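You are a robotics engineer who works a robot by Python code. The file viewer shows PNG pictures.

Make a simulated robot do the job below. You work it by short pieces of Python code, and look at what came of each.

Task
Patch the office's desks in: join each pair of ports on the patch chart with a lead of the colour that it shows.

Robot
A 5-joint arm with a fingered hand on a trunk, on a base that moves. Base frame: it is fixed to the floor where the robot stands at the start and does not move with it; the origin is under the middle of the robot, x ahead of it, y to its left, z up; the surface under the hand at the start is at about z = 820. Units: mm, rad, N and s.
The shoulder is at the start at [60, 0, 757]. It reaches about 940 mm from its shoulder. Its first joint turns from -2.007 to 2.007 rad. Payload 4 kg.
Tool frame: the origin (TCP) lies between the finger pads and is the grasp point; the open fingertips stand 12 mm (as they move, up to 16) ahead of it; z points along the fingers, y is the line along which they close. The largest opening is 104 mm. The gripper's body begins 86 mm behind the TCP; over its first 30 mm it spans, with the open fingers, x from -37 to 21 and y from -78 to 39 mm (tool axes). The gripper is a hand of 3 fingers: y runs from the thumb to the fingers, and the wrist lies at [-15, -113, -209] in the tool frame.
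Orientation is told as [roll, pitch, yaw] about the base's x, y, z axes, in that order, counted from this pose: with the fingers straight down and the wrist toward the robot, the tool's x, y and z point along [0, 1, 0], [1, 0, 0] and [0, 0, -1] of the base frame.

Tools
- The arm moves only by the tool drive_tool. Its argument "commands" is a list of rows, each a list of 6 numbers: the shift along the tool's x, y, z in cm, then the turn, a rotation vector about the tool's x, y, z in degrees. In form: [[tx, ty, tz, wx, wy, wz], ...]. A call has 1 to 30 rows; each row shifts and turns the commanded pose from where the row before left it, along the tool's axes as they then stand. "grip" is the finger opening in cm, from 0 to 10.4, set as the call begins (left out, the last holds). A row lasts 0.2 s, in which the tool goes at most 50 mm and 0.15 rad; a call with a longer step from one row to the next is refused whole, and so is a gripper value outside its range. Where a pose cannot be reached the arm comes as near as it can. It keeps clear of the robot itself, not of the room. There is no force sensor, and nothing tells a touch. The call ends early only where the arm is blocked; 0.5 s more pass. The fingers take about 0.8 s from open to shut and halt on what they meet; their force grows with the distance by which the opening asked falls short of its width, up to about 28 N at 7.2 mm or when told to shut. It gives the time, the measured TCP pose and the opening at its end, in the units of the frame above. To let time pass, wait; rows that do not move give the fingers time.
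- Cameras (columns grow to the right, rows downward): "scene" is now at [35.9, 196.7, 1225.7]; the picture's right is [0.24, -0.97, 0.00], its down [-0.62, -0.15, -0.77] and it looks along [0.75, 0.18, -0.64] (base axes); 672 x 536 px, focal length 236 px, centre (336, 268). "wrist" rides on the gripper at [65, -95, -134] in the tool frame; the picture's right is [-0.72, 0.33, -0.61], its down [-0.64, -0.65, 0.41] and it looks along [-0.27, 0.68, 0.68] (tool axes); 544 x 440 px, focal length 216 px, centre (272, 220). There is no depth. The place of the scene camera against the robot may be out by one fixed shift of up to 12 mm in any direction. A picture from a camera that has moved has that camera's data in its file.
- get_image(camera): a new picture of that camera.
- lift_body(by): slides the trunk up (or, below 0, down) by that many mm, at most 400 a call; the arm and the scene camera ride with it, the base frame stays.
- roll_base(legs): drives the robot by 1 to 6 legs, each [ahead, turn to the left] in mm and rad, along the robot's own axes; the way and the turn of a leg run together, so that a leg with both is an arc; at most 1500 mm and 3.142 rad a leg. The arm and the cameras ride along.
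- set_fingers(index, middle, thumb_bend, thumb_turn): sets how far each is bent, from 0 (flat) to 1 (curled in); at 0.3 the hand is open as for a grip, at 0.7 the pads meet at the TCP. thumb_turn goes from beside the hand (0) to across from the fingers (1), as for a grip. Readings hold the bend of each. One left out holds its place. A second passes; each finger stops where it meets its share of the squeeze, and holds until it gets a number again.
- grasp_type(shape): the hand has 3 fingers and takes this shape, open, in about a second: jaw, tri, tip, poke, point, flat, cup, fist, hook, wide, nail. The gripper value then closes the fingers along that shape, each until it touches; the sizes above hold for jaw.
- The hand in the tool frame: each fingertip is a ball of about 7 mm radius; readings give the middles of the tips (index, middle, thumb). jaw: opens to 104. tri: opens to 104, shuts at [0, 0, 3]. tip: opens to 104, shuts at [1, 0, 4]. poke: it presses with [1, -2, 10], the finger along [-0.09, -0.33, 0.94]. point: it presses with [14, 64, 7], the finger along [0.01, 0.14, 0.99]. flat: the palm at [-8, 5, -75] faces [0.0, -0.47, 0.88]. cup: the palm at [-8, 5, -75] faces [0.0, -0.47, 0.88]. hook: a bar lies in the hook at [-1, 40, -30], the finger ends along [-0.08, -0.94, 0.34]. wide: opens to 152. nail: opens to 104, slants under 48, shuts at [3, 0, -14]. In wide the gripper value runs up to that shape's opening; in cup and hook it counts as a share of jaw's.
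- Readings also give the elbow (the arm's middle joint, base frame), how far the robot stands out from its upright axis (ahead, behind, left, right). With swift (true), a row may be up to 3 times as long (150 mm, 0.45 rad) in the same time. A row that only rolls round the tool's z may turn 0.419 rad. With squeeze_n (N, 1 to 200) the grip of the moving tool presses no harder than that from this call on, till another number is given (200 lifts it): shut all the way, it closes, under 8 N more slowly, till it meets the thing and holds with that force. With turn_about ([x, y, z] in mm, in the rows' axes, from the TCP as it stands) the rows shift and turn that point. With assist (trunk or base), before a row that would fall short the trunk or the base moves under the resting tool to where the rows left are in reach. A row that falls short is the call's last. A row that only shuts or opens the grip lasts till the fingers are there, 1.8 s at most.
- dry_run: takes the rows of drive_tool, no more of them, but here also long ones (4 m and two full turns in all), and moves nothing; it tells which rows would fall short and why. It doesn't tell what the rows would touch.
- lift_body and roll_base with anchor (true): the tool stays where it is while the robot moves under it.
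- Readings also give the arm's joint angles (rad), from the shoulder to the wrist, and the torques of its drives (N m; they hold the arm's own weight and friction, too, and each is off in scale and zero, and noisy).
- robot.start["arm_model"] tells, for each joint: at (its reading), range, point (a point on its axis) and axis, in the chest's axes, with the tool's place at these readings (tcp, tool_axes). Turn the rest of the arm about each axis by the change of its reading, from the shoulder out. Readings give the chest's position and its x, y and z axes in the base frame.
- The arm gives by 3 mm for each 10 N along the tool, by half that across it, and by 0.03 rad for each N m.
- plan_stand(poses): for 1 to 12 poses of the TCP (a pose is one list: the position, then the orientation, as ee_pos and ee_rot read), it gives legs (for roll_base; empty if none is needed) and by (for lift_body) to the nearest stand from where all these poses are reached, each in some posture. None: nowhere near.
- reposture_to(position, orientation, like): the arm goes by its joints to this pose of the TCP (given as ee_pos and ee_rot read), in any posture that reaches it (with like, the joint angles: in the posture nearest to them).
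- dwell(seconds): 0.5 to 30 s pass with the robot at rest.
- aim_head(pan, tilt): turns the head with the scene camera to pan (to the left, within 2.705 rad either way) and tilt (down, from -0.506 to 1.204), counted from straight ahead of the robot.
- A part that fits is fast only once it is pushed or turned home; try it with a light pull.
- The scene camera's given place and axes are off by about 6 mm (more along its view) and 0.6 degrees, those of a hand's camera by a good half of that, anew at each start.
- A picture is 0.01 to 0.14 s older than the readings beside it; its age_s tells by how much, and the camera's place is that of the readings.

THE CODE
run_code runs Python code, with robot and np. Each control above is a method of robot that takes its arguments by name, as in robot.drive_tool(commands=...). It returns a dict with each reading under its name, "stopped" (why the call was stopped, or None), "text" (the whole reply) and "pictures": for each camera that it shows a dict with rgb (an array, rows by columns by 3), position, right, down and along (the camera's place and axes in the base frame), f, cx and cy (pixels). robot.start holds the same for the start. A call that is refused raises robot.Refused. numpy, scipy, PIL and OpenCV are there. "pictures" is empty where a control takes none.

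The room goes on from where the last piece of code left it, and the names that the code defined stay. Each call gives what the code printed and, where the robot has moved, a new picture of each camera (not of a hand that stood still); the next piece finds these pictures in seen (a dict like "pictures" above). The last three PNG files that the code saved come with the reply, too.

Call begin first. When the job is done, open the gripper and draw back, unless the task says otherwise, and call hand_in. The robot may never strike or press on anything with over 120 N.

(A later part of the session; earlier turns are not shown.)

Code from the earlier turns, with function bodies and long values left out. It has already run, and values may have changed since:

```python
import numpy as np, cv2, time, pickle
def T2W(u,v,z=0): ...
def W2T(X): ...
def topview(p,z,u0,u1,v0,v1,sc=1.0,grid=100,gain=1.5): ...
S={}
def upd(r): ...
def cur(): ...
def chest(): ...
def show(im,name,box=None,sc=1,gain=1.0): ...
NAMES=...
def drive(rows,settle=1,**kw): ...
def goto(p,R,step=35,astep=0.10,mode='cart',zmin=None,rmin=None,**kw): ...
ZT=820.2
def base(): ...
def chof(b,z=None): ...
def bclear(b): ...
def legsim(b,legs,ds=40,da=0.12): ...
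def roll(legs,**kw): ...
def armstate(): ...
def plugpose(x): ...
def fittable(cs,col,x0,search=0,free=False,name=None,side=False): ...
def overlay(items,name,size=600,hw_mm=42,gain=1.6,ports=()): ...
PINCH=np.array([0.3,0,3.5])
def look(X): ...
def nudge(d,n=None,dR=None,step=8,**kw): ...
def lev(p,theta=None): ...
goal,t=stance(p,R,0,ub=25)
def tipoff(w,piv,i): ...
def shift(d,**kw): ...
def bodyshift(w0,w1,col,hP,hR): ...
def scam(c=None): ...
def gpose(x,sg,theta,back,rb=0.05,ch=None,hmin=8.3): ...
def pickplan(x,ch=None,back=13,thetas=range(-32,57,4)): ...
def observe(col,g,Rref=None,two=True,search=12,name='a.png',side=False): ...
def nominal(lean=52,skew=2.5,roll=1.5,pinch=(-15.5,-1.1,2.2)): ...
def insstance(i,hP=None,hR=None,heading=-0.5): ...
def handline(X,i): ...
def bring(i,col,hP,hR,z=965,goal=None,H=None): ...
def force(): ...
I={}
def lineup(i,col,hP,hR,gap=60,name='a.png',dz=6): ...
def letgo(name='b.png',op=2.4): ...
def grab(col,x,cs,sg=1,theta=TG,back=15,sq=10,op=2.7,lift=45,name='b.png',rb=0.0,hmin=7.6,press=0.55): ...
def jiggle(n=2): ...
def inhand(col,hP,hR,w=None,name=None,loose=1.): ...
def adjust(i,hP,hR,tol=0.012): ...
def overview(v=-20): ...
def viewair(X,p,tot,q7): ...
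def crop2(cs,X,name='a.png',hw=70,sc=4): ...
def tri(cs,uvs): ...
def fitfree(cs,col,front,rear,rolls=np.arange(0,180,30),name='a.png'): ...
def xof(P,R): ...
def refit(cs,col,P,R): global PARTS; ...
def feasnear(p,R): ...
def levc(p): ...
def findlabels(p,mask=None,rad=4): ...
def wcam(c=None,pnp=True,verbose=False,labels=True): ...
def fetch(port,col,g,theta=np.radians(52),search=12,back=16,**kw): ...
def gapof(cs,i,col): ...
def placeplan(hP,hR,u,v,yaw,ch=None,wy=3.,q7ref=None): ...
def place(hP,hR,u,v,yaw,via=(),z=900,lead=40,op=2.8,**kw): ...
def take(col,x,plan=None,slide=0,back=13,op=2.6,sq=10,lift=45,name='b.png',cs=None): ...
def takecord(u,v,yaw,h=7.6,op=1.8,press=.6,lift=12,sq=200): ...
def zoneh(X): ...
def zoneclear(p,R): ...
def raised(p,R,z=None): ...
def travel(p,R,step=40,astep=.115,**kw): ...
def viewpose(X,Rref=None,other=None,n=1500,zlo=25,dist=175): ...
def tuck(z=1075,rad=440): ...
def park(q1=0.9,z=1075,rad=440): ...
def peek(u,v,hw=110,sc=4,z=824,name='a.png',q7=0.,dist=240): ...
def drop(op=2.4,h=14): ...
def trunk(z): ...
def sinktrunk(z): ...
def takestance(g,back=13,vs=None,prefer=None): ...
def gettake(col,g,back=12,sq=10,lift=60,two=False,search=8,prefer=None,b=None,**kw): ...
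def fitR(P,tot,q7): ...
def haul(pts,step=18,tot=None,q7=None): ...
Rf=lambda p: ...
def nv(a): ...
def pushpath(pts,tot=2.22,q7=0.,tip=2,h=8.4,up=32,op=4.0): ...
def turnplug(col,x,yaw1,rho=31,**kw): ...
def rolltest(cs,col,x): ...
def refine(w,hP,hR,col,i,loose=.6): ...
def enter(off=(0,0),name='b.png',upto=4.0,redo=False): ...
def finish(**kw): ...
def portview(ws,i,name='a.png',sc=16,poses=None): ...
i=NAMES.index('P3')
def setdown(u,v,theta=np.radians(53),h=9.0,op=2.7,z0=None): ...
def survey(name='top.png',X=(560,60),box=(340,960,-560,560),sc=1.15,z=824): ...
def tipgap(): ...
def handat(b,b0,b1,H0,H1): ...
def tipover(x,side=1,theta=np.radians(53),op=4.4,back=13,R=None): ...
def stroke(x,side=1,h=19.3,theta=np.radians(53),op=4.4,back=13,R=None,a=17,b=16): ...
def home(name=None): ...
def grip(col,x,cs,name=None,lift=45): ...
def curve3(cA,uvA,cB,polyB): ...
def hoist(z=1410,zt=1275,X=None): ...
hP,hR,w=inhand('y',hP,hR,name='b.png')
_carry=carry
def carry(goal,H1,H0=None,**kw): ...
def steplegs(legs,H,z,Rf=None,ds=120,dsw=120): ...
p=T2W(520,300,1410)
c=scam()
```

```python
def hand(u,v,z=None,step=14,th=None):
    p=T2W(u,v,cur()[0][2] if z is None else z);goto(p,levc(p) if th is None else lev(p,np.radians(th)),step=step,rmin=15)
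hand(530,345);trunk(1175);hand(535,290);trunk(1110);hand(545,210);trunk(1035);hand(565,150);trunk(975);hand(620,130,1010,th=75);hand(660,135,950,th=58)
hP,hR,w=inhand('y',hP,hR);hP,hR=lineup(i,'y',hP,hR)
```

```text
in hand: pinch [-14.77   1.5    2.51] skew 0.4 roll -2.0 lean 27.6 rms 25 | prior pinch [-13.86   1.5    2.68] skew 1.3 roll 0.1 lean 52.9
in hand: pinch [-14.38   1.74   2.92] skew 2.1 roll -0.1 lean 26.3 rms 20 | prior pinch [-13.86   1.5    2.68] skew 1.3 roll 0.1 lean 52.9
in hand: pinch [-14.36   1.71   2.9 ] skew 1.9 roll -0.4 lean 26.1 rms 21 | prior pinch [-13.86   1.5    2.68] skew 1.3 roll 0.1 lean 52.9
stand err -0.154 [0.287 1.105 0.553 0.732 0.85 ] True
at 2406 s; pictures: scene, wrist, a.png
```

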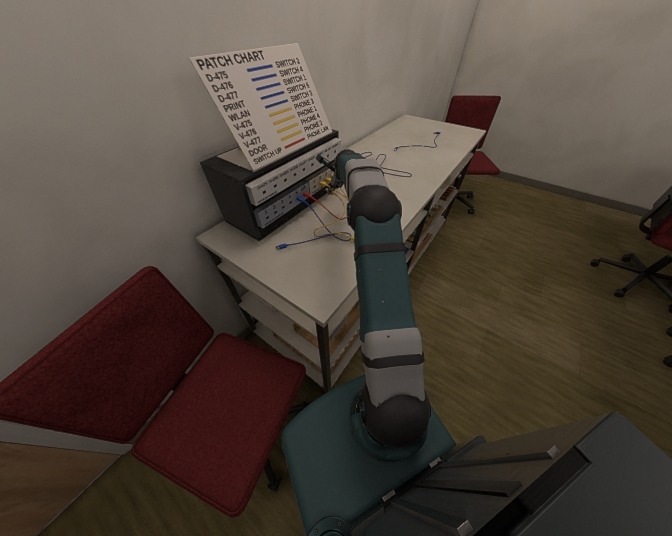

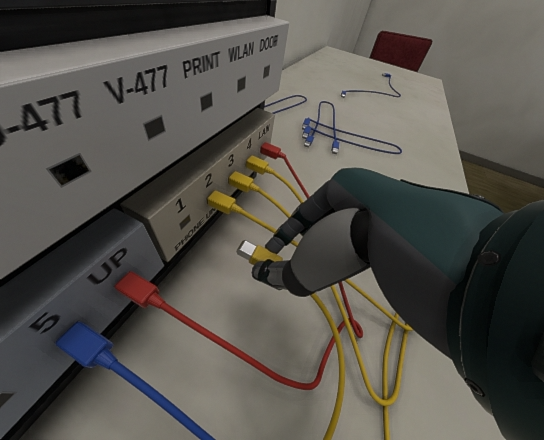

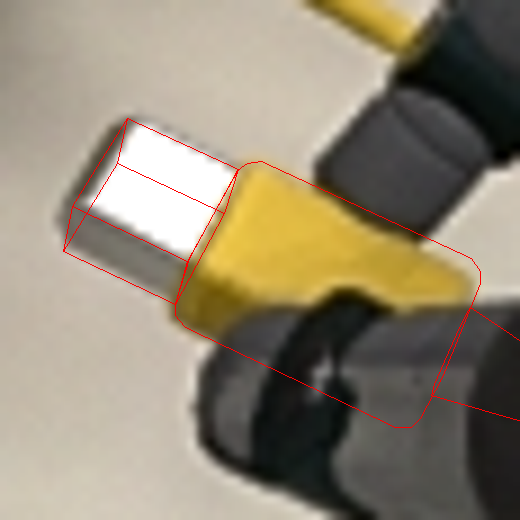

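```python
def reseat(col,u,v,theta=np.radians(54),h=9.3):
    pc=T2W(u,v,ZT+h);R=lev(pc,theta);p=pc-R@PINCH;R=lev(p,theta);p=pc-R@PINCH
    a=p.copy();a[2]=max(cur()[0][2],ZT+60);goto(a,lev(a,theta),step=20,rmin=8)
    goto(p+[0,0,22],R,step=15);w=wcam();nudge(p+[0,0,4]-w['tp'],step=5);w=wcam();t6=S['joint torques'][5];nudge(p-w['tp'],step=3);w=wcam();print('wrist',S['joint torques'][5]-t6)
    nudge([0,0,35],step=10);return inhand(col,*I['grasp'],name='b.png')[:2]
hP,hR=reseat('y',672,102)
p=T2W(665,102,925);goto(p,lev(p,np.radians(54)),step=15,rmin=15);hP,hR=lineup(i,'y',hP,hR)
```

```text
wrist 0.15000000000000002
in hand: pinch [-15.03   1.96   2.29] skew 2.5 roll 0.8 lean 52.2 rms 17 | prior pinch [-13.86   1.6    2.68] skew 1.3 roll 0.1 lean 52.9
in hand: pinch [-15.19   2.29   1.92] skew 3.5 roll -0.2 lean 50.2 rms 19 | prior pinch [-13.86   1.6    2.68] skew 1.3 roll 0.1 lean 52.9
in hand: pinch [-15.29   2.36   2.31] skew 2.3 roll -0.6 lean 51.0 rms 15 | prior pinch [-13.86   2.05   2.68] skew 1.3 roll 0.1 lean 52.9
stand err 0.048 [0.286 0.884 1.128 0.093 1.097] True
at 2415 s; pictures: scene, wrist, b.png, a.png
```

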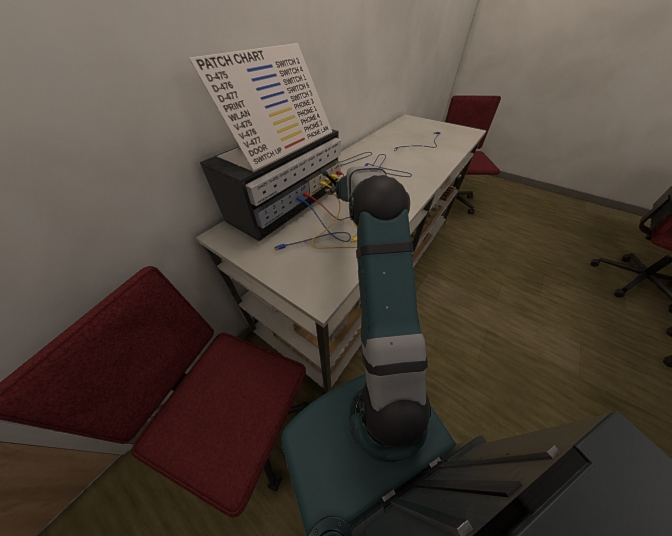

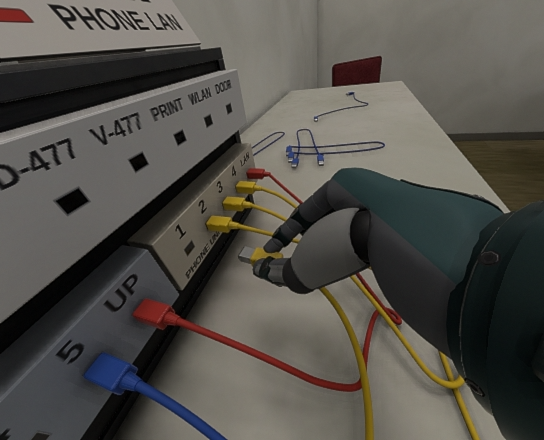

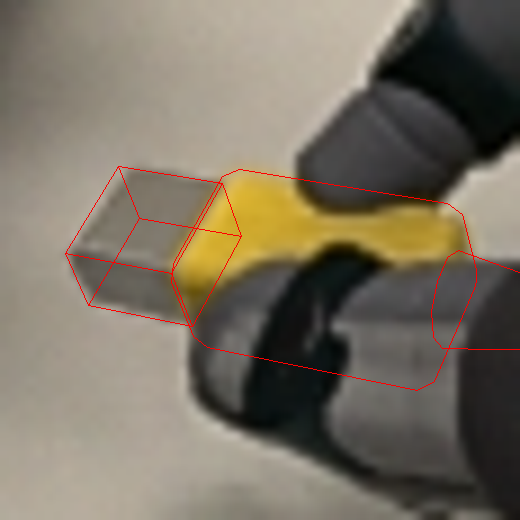

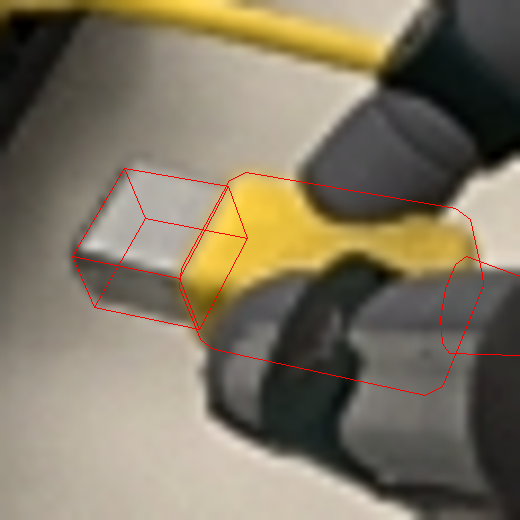

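```python
print(tipgap(),S['fingertips'][::2]);g=setdown(672,102,h=9.6)
x,cs=observe('y',g,Rref=gpose(g,1,np.radians(53),15)[1],search=8,name=None)
hP,hR=grip('y',x,cs);print(tipgap())
p=T2W(665,102,925);goto(p,lev(p,np.radians(54)),step=15,rmin=15);hP,hR=lineup(i,'y',hP,hR);print(tipgap())
```

```text
20.0 [[1.0, 11.5, 3.3], [1.0, -8.5, 1.3]]
plug [679.1  96.3] yaw -29.8 lift 3.1 pitch 10.0 roll 0.2 rms 0.53
skew 23.8 q [ 0.339  0.932  1.483 -0.507  1.211]
before closing: pinch [-14.87   0.37   3.48] skew 22.7 roll 7.0 lean 48.4 wrist 1.33
opening 0.1 [[2.1, 3.3, 4.5], [-0.9, -7.9, 3.9]]
in hand: pinch [-18.49  -2.2    4.56] skew 11.0 roll 4.7 lean 35.6 rms 14 | prior pinch [-15.23  -1.59   3.48] skew 9.8 roll 7.0 lean 48.4
Traceback (most recent call last):
  File "code168", line 3, in <module>
    hP,hR=grip('y',x,cs);print(tipgap())
          ~~~~^^^^^^^^^^
  File "code148", line 15, in grip
    assert tipgap()>24;return hP,hR
           ^^^^^^^^^^^
AssertionError
at 2444 s; pictures: scene, wrist, b.png
```

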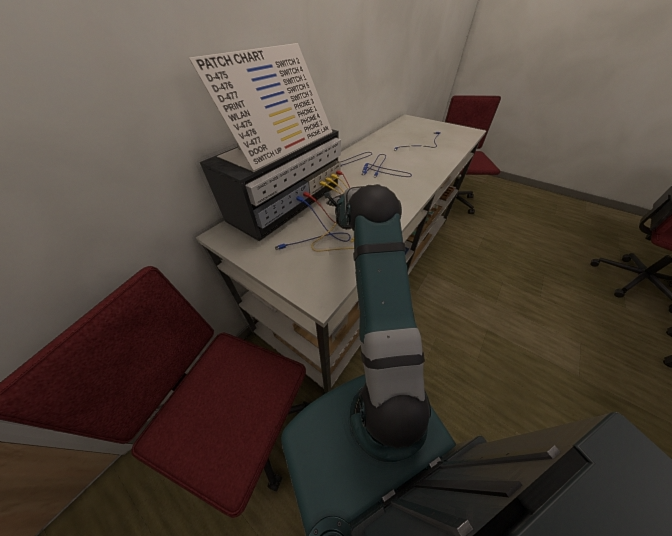

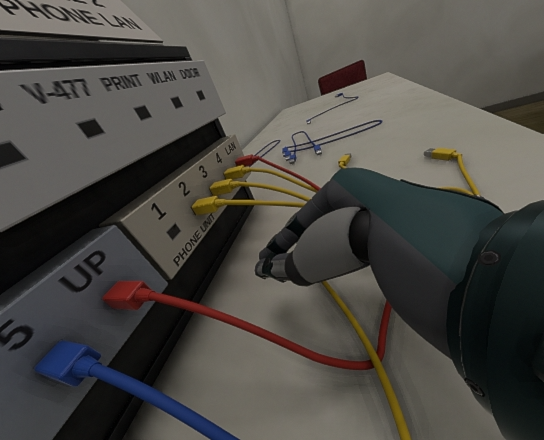

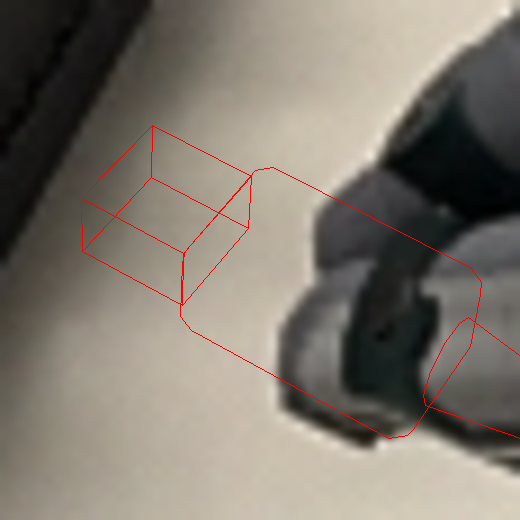

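```python
drive([[0]*6],grip=2.4,squeeze_n=200);show(np.hstack([c['rgb'] for c in cs]),'b.png',gain=1.4);w=peek(630,130,hw=130,sc=3.2)
```

```text
at 2453 s; pictures: scene, wrist, b.png, a.png
```

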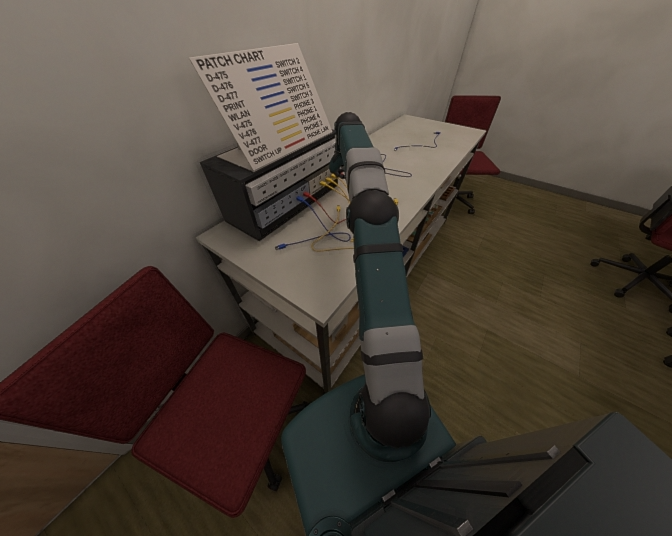

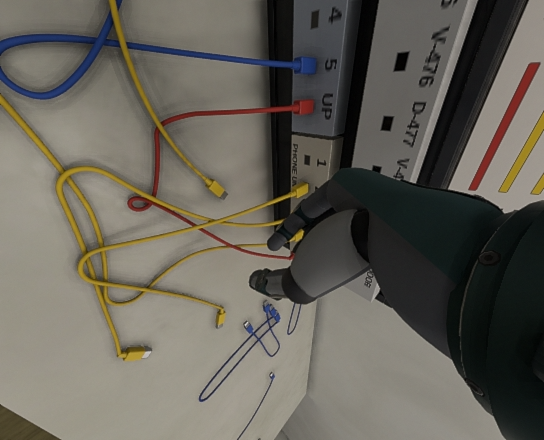

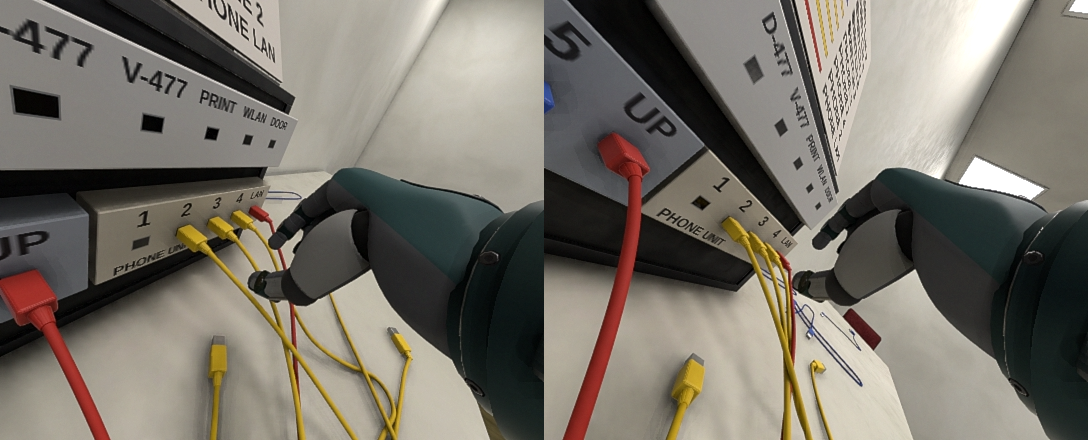

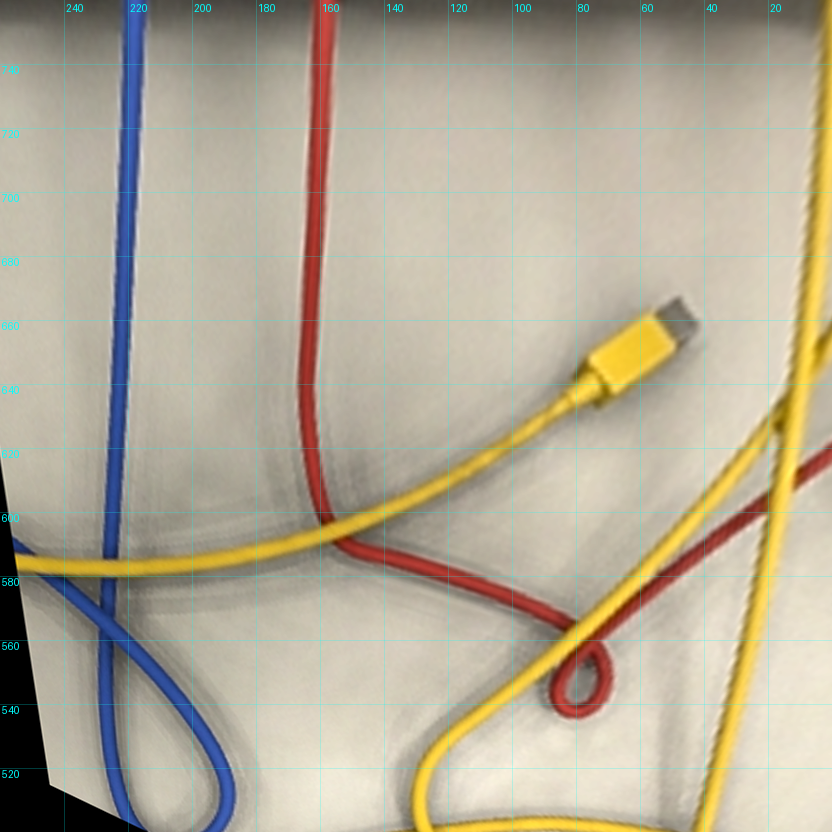

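```python
c=overview(150)
```

```text
at 2470 s; pictures: scene, wrist, top.png
```

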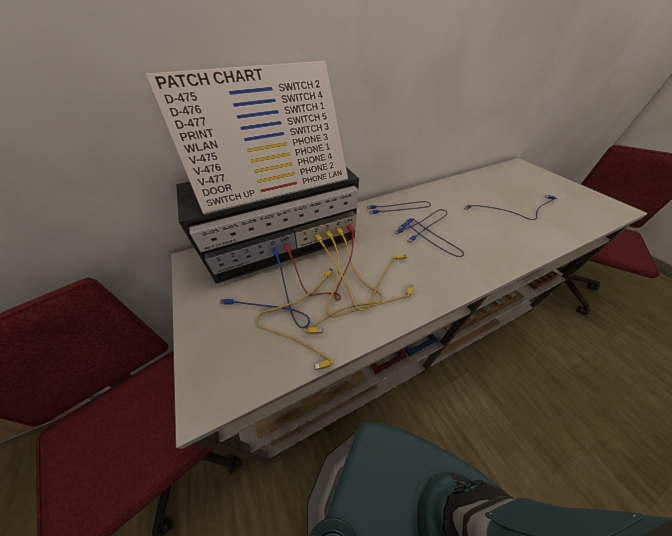

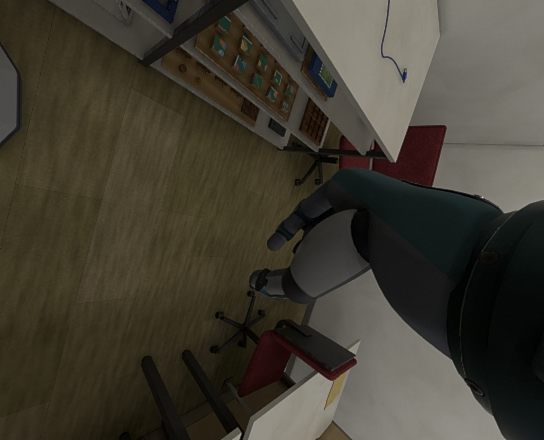

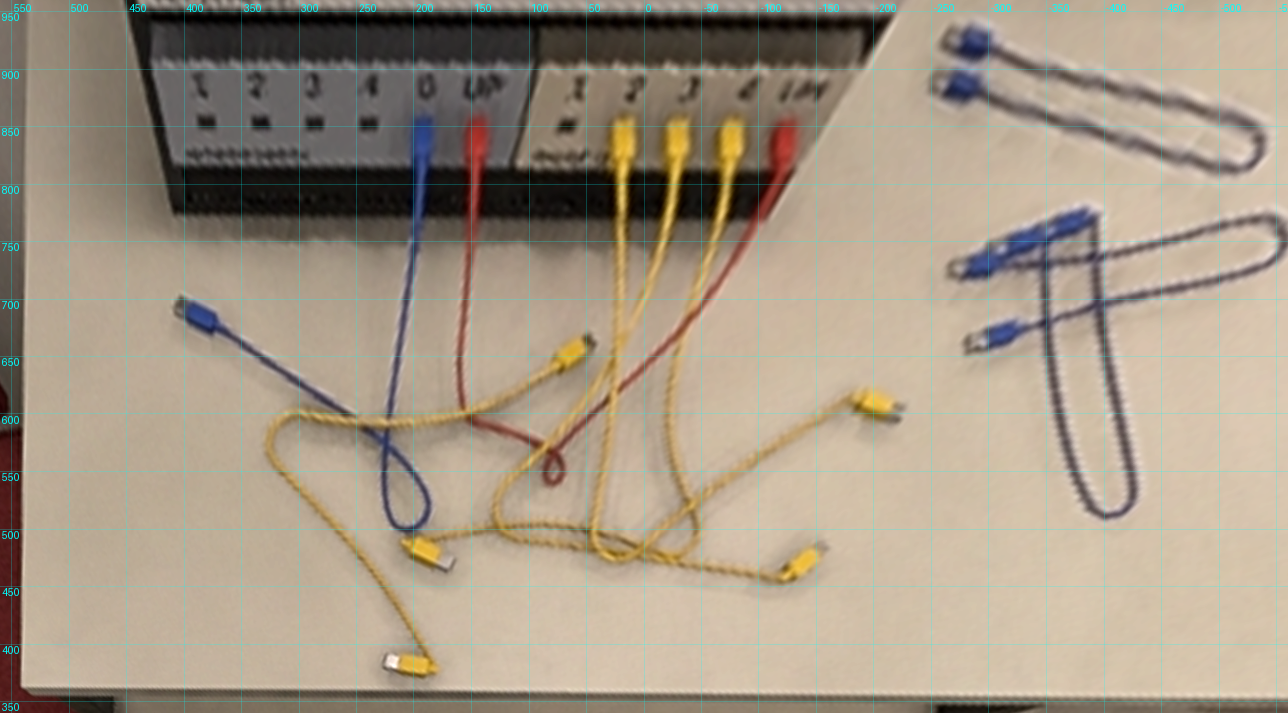

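```python
x,cs=fetch('P1','y',[384,215,np.radians(85)],search=12);x=rolltest(cs,'y',x);print(x);overlay([(c,)+plugpose(x) for c in cs],'a.png',size=450,hw_mm=45);
```

```text
stand [ -70.    -324.617    1.45 ]
plug [378.2 212.6] yaw 81.8 lift -0.5 pitch -0.2 roll -6.2 rms 0.19
skew 7.919236520041858 new stand [-125.    -285.576    1.45 ]
plug [378.7 213.1] yaw 80.2 lift -1.4 pitch -0.9 roll -1.0 rms 0.20
[(np.float64(0.198), -1), (np.float64(0.214), -26), (np.float64(0.215), 106), (np.float64(0.257), 52)]
[378.677 213.152   1.4    -1.446  -0.016  -0.018]
at 2502 s; pictures: scene, wrist, a.png
```

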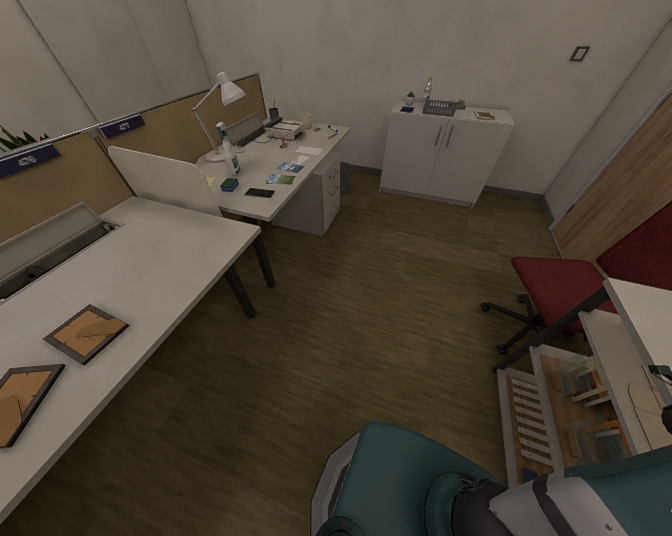

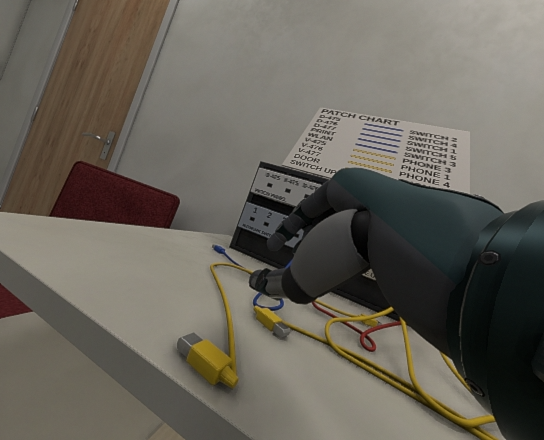

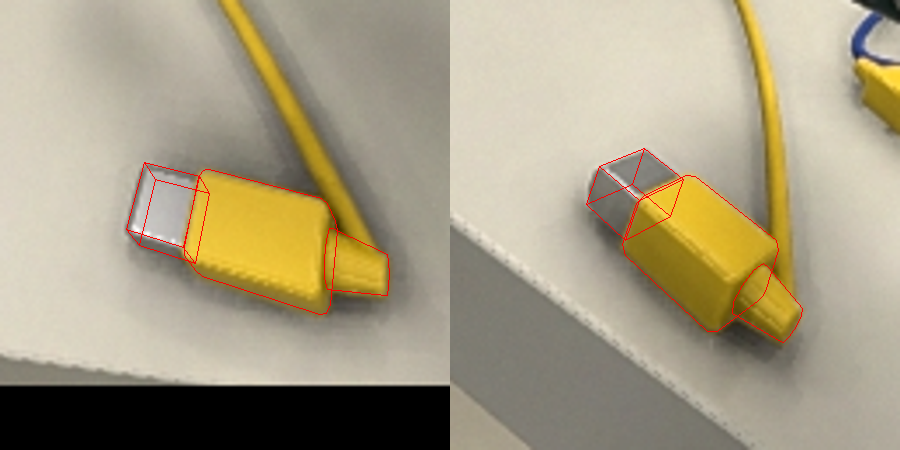

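```python
w,w2=pushpath([(418,228),(428,196)],h=9.3);w3=wcam()
show(np.hstack([np.array(topview(c,824,350,500,130,280,2.6,20,1.5)) for c in(w,w3)]),'b.png')
x,cs=observe('y',x,Rref=gpose(x,1,np.radians(53),15)[1],search=8);print(np.degrees(gpose(x,1,np.radians(53),15,0.)[2]))
```

```text
tip at [418.61  228.329 830.164] wrist 0.24
plug [377.2 186.1] yaw 94.2 lift -1.1 pitch -0.5 roll 0.0 rms 0.19
-15.720919859656004
at 2516 s; pictures: scene, wrist, b.png, a.png
```

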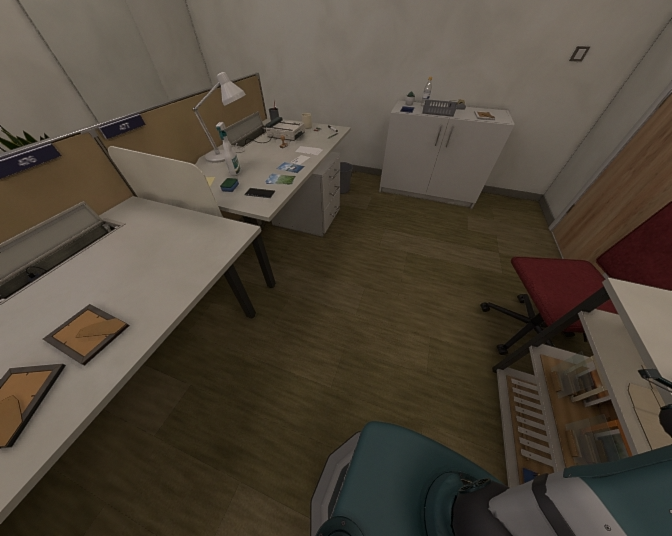

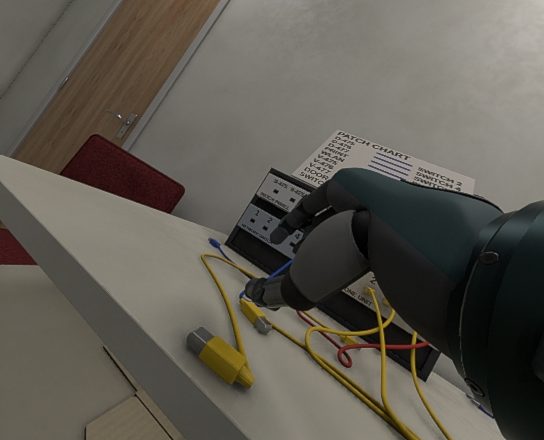

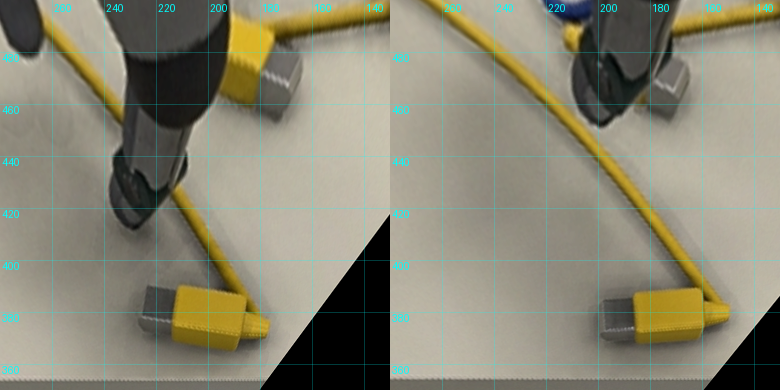

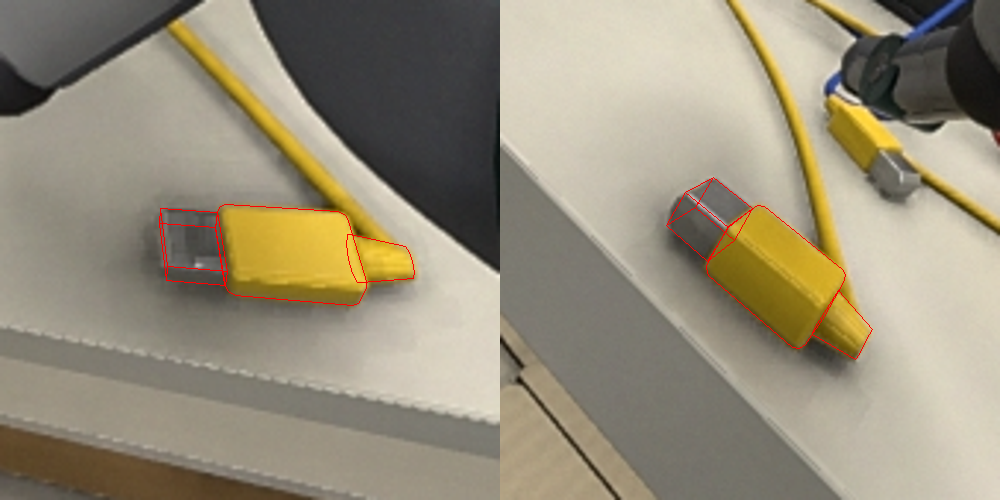

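```python
x[3:]=0;pl=pickplan(x,back=9);print(pl);hP,hR=take('y',x,plan=pl,back=9,op=2.1,sq=10,lift=60);assert tipgap()>23
haul([(440,190,980),(540,170,1110)],step=16);trunk(1275);upd(robot.dwell(seconds=1));look(T2W(540,170,950));c=scam();crop2([c],T2W(540,170,950),'a.png',hw=100,sc=4);print(tipgap(),armstate())
```

```text
(np.float64(0.7768010548307583), 1, np.float64(0.4886921905584123), np.float64(0.019474337055245705))
take sg 1 lean 28 skew 1
off [-0.039 -0.638  0.908] wrist 0.45
opening 11.6
opening 11.5
24.8 (np.float64(2.357), np.float64(0.719))
at 2539 s; pictures: scene, wrist, b.png, a.png
```

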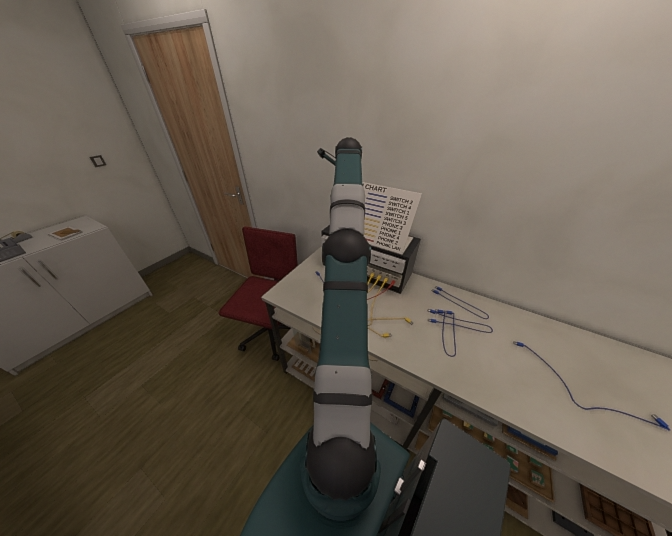

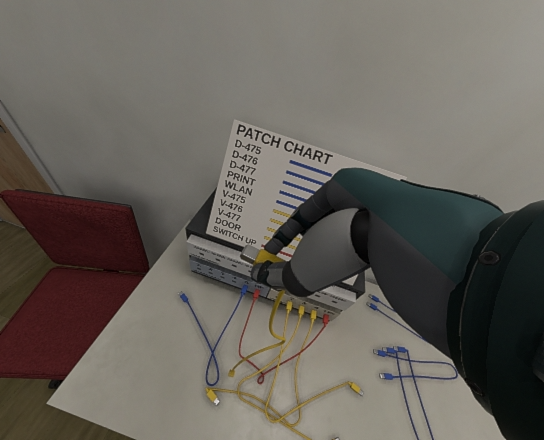

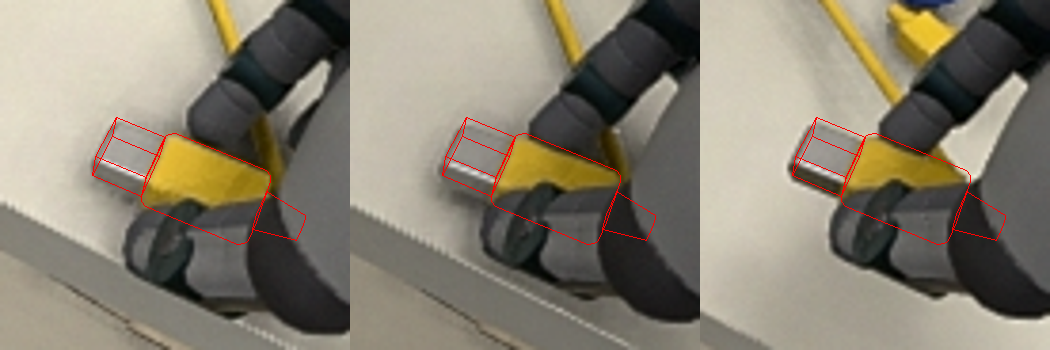

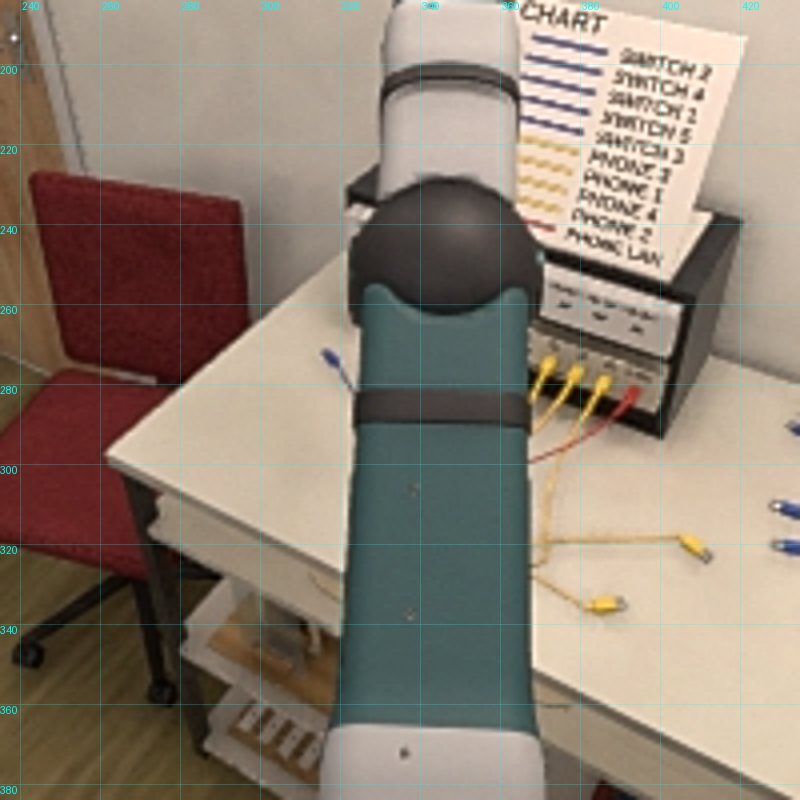

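```python
tq=armstate();Rf=lambda p: fitR(p,*tq);i=NAMES.index('P1');goal=insstance(i,*nominal(50,0))
carry(goal,(500,300),(520,200),z=1410,Rf=Rf,ds=260,dsw=220);print(base(),goal,tipgap())
haul([(455,360,1410)],step=12);upd(robot.dwell(seconds=3));look(T2W(480,200,900));c=scam();w=wcam();crop2([c,w],T2W(450,340,900),'a.png',hw=90,sc=3.5);print(armstate())
```

```text
legs [[0.0, -0.11], [546.7, 0.0], [0.0, -2.69], [-545.73, 0.0], [0.0, 0.85], [200.0, 0.0]]
[ 60.203 693.071  -0.49 ] [ 55.    684.241  -0.5  ] 23.5
(np.float64(2.3600000000000003), np.float64(0.714))
at 2611 s; pictures: scene, wrist, a.png
```

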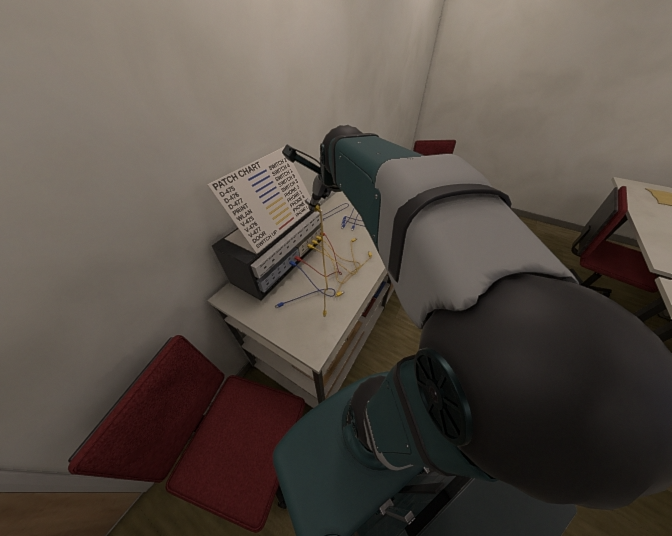

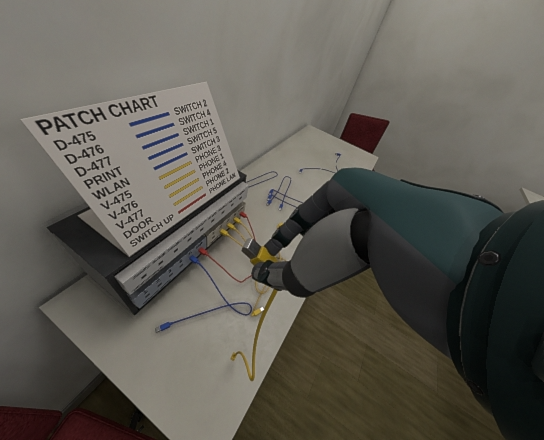

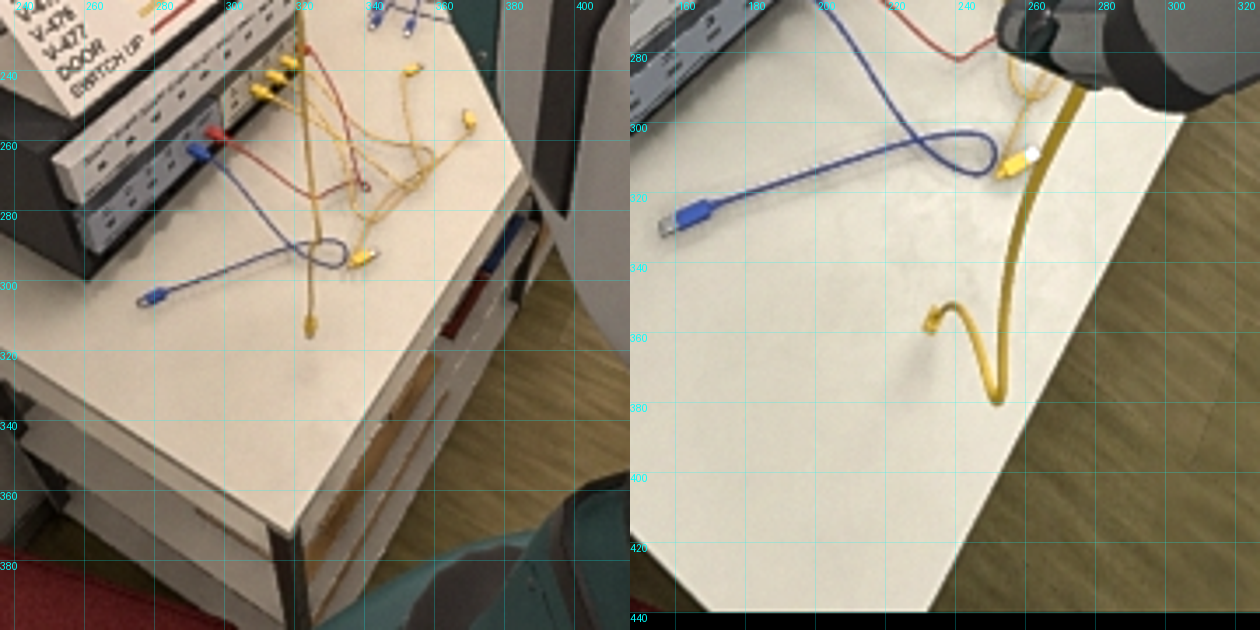

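```python
haul([(455,360,1360),(448,325,1325),(440,260,1270)],step=12);trunk(1210);haul([(445,180,1170)],step=14);trunk(1130);haul([(480,125,1060)],step=14);trunk(1060);haul([(580,108,950)],step=14);trunk(1020);haul([(630,104,920)],step=14)
w=wcam();print(tipgap(),chest()[0]);c=scam();topview(c,824,330,800,-100,560,1.5,50,1.45).save('a.png');show(w,'b.png',(200,200,330,330),4,1.5)
```

```text
24.4 [-251.5  647.5 1020.9]
at 2630 s; pictures: scene, wrist, a.png, b.png
```

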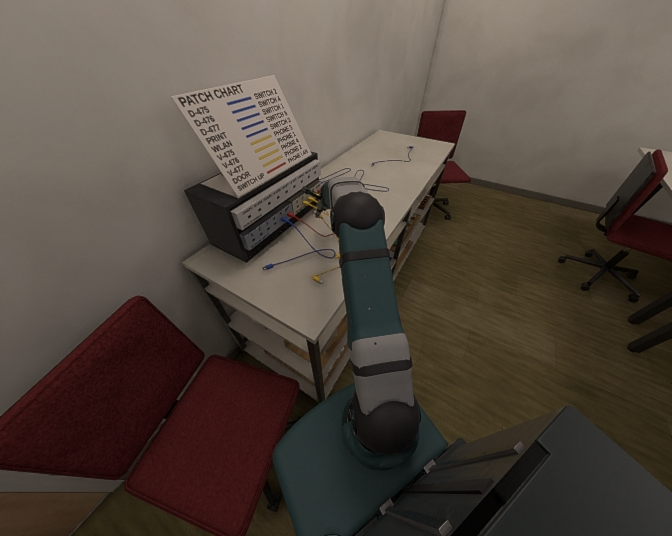

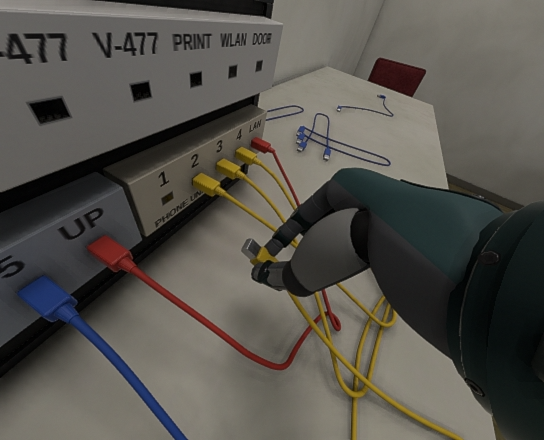

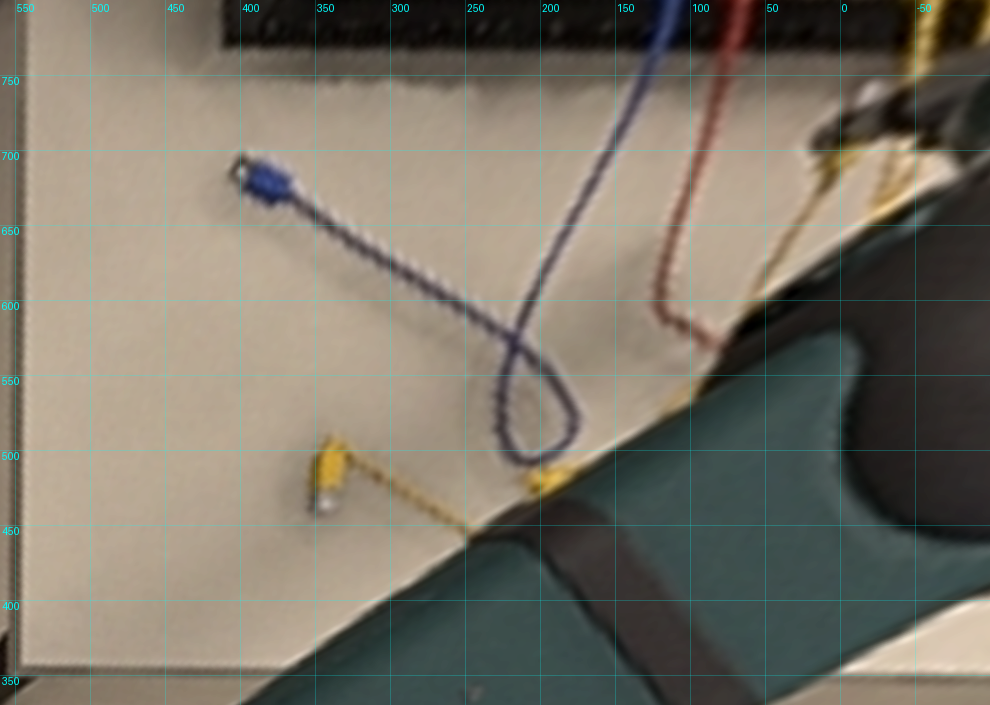

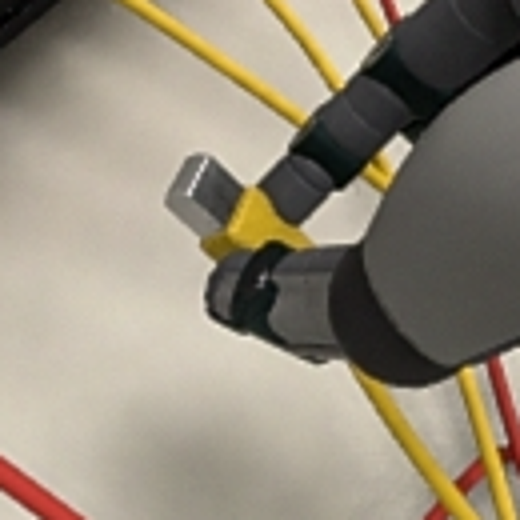

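```python
def laydown(u,v,theta=np.radians(45),h=9.8,op=2.7,lead=28):
    pc=T2W(u,v,ZT+h);R=lev(pc,theta);p=pc-R@PINCH;R=lev(p,theta);p=pc-R@PINCH;n=np.cross(R[:,1],[0,0,-1.]);n=n/np.linalg.norm(n)*np.sign(n@R[:,0])
    a=p-n*lead;a[2]=max(cur()[0][2],ZT+60);goto(a,lev(a,theta),step=20,rmin=8)
    a=p-n*lead+[0,0,32];goto(a,lev(a,theta),step=15);w=wcam();nudge(p-n*4+[0,0,4]-w['tp'],step=5);w=wcam();nudge(p-w['tp'],step=3);w=wcam()
    drive([[0]*6]*2,grip=op,squeeze_n=200);nudge([0,0,40],step=10);t=W2T(n);yaw=np.arctan2(t[1],t[0])
    return np.r_[np.array([u,v])+12*nv(yaw),yaw]
def findplug(col,g,cs=None,R=45):
    "wide search in place and yaw"
    cs=cs or [wcam()];out=[]
    for dy in(0,-.7,.7,-1.4,1.4):
        y=np.r_[np.array(g[:2])-20*nv(g[2])+20*nv(g[2]+dy),g[2]+dy]
        try: y,q=fittable(cs,col,y,search=R);out.append((q,y))
        except Exception: pass
        if out and out[-1][0]<.15: break
    out.sort(key=lambda o:o[0]);print('found',out[0][1][:2],np.degrees(out[0][1][2]),[round(o[0],2) for o in out]);return out[0][1]
g=laydown(678,104);trunk(975)
vp=viewpose(T2W(g[0]-10,g[1],826),gpose(g,1,np.radians(53),15)[1]);travel(*vp[:2]);x=findplug('y',g,R=24)
x,cs=observe('y',x,Rref=gpose(g,1,np.radians(53),15)[1],search=3);x=rolltest(cs,'y',x);print(x,np.degrees(gpose(x,1,np.radians(53),15,0.)[2]))
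```

```text
found [687.56  103.211] -2.702937301139368 [np.float64(0.11)]
plug [688.  102.9] yaw -2.8 lift -0.7 pitch -0.3 roll -2.8 rms 0.21
[(np.float64(0.209), -3), (np.float64(0.215), -22), (np.float64(0.215), 104), (np.float64(0.217), -2)]
[688.024 102.907  -0.05   -0.688  -0.005  -0.049] -0.5986948935969283
at 2648 s; pictures: scene, wrist, a.png
```

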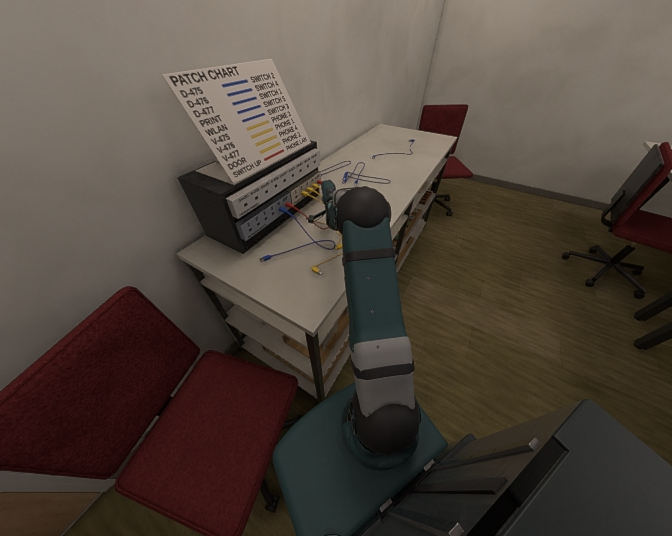

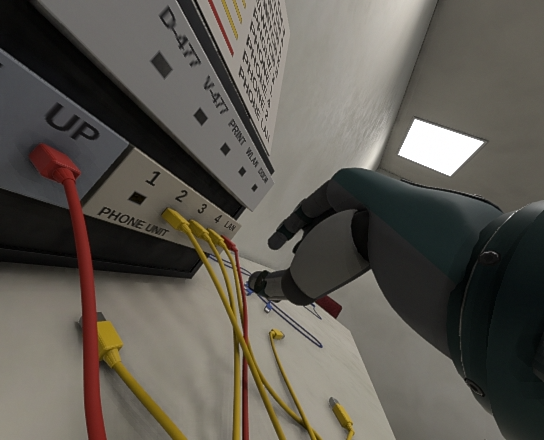

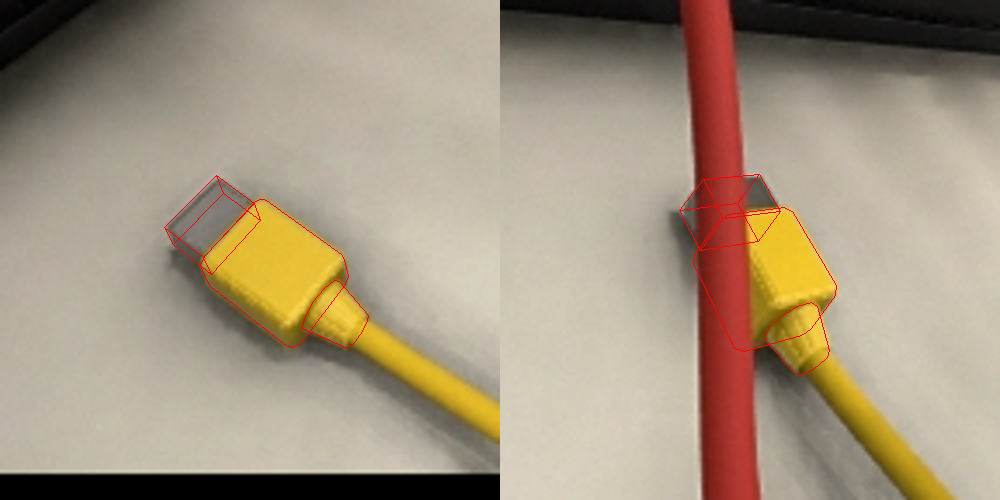

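```python
x,q=fittable(cs[:1],'y',x[:3]);hP,hR=grip('y',x,cs[:1]);print(tipgap())
p=T2W(665,102,925);goto(p,lev(p,np.radians(54)),step=15,rmin=15);hP,hR=lineup(i,'y',hP,hR);print(tipgap())
def autofinish(off=(-0.3,-0.1),tol=.045):
    if abs(I['err'])>tol or tipgap()<23.5: print('not tried');return False
    ok=finish(off=off)
    if not ok: portview([I['w0'],I['w']],I['i'],'b.png')
    return ok
def home(name=None):
    i,col,hP,hR,piv,w0,off=[I[k] for k in('i','col','hP','hR','piv','w0','off')];w=I['w'];dep=[];Fs=[];done=False;sq=10;kw={}
    for k in range(16):
        t=tipoff(w,piv,i);e=np.r_[0,off]-t;e[1:]=np.clip(e[1:]*0.3,-.4,.4);e[0]=2.5
        shift(e,**kw);kw={};w=wcam();bs=bodyshift(w0,w,col,hP,hR);t=tipoff(w,piv,i);d=t[0]-bs[0]/1.05;dep.append(d);F=force();Fs.append(F)
        print(' ',np.round(t,1),np.round(bs,1),'depth %.1f F %.1f sq %d gap %.1f'%(d,F,sq,tipgap()))
        if tipgap()<20: break
        if d>11 and F>14 and len(dep)>1 and d-dep[-2]<0.5: done=True;break
        if F>24 or abs(bs[1])>3.5 or bs[0]>6.5: done=11.5<d<14;break
        if d>5 and sq<14 and F>7: sq=14;kw=dict(grip=0,squeeze_n=sq)
        elif d>5 and len(dep)>1 and d-dep[-2]<.5 and F-Fs[-2]<1.5 and bs[0]>2.5 and sq<26: sq+=5;kw=dict(grip=0,squeeze_n=sq)
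    I['w']=w;return done
ok=autofinish()
```

```text
skew -1.7 q [ 0.347  0.922  1.368 -0.219  1.145]
before closing: pinch [-14.98  -0.19   2.78] skew -1.8 roll -0.0 lean 52.9 wrist 1.31
opening 11.9 [[0.0, 12.1, 3.6], [0.9, -13.8, 2.9]]
in hand: pinch [-15.81  -0.47   2.77] skew -1.3 roll 1.0 lean 48.8 rms 18 | prior pinch [-14.97  -0.3    2.78] skew -0.0 roll -0.0 lean 52.9
25.9
in hand: pinch [-16.01  -0.47   2.97] skew 0.3 roll 1.1 lean 48.1 rms 17 | prior pinch [-14.97  -0.4    2.78] skew -0.0 roll -0.0 lean 52.9
in hand: pinch [-15.98  -0.49   2.96] skew 0.2 roll 1.1 lean 48.0 rms 17 | prior pinch [-14.97  -0.4    2.78] skew -0.0 roll -0.0 lean 52.9
stand err -0.002 [0.304 0.908 1.073 0.14  1.06 ] True
25.700000000000003
near fit: pinch [-16.11  -0.52   3.04] skew 0.4 roll 1.0 lean 46.5 rms 22 tip moved [ 0.2  -0.02  0.65]
start [-2.378 -0.705 -0.013] F -0.4 ports 15 opening 11.8
  [-1.468 -1.309 -0.998] [-0.025 -0.076  0.211] depth -1.4 F -0.4
  [1.043 0.724 0.214] [ 0.142 -0.317  0.433] depth 0.9 F 0.1
  [ 1.232  0.167 -0.026] [ 0.187 -0.053 -0.226] depth 1.1 F -0.3
  [ 2.768 -0.842 -0.347] [ 0.612  0.366 -1.3  ] depth 2.2 F 1.1
  [ 5.071 -0.891  0.158] [ 1.59   0.629 -1.704] depth 3.6 F 3.2
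  [ 6.3 -0.7  0. ] [ 1.4  0.3 -2.7] depth 4.9 F 4.6 sq 10 gap 24.2
  [ 7.8 -0.8  0.3] [ 1.7  0.5 -3. ] depth 6.2 F 6.3 sq 10 gap 25.1
  [ 9.4 -0.9  0.4] [ 2.3  0.6 -2.6] depth 7.2 F 10.4 sq 10 gap 25.1
  [11.  -0.3  0.6] [ 2.7  0.5 -3.5] depth 8.3 F 11.7 sq 14 gap 24.0
  [15.  -0.2 -0.1] [ 1.8  0.2 -3. ] depth 13.2 F 10.2 sq 14 gap 24.1
  [15.5 -0.3 -0.1] [ 2.3  0.1 -2. ] depth 13.3 F 13.0 sq 14 gap 24.1
  [16.2 -0.4  0. ] [ 2.8  0.6 -2.1] depth 13.6 F 15.6 sq 14 gap 23.6
pulled with 2.7 N [13.904  0.432 -0.367]
gap to the panel -1.2 -0.3
done
at 2684 s; pictures: scene, wrist, a.png, b.png
```

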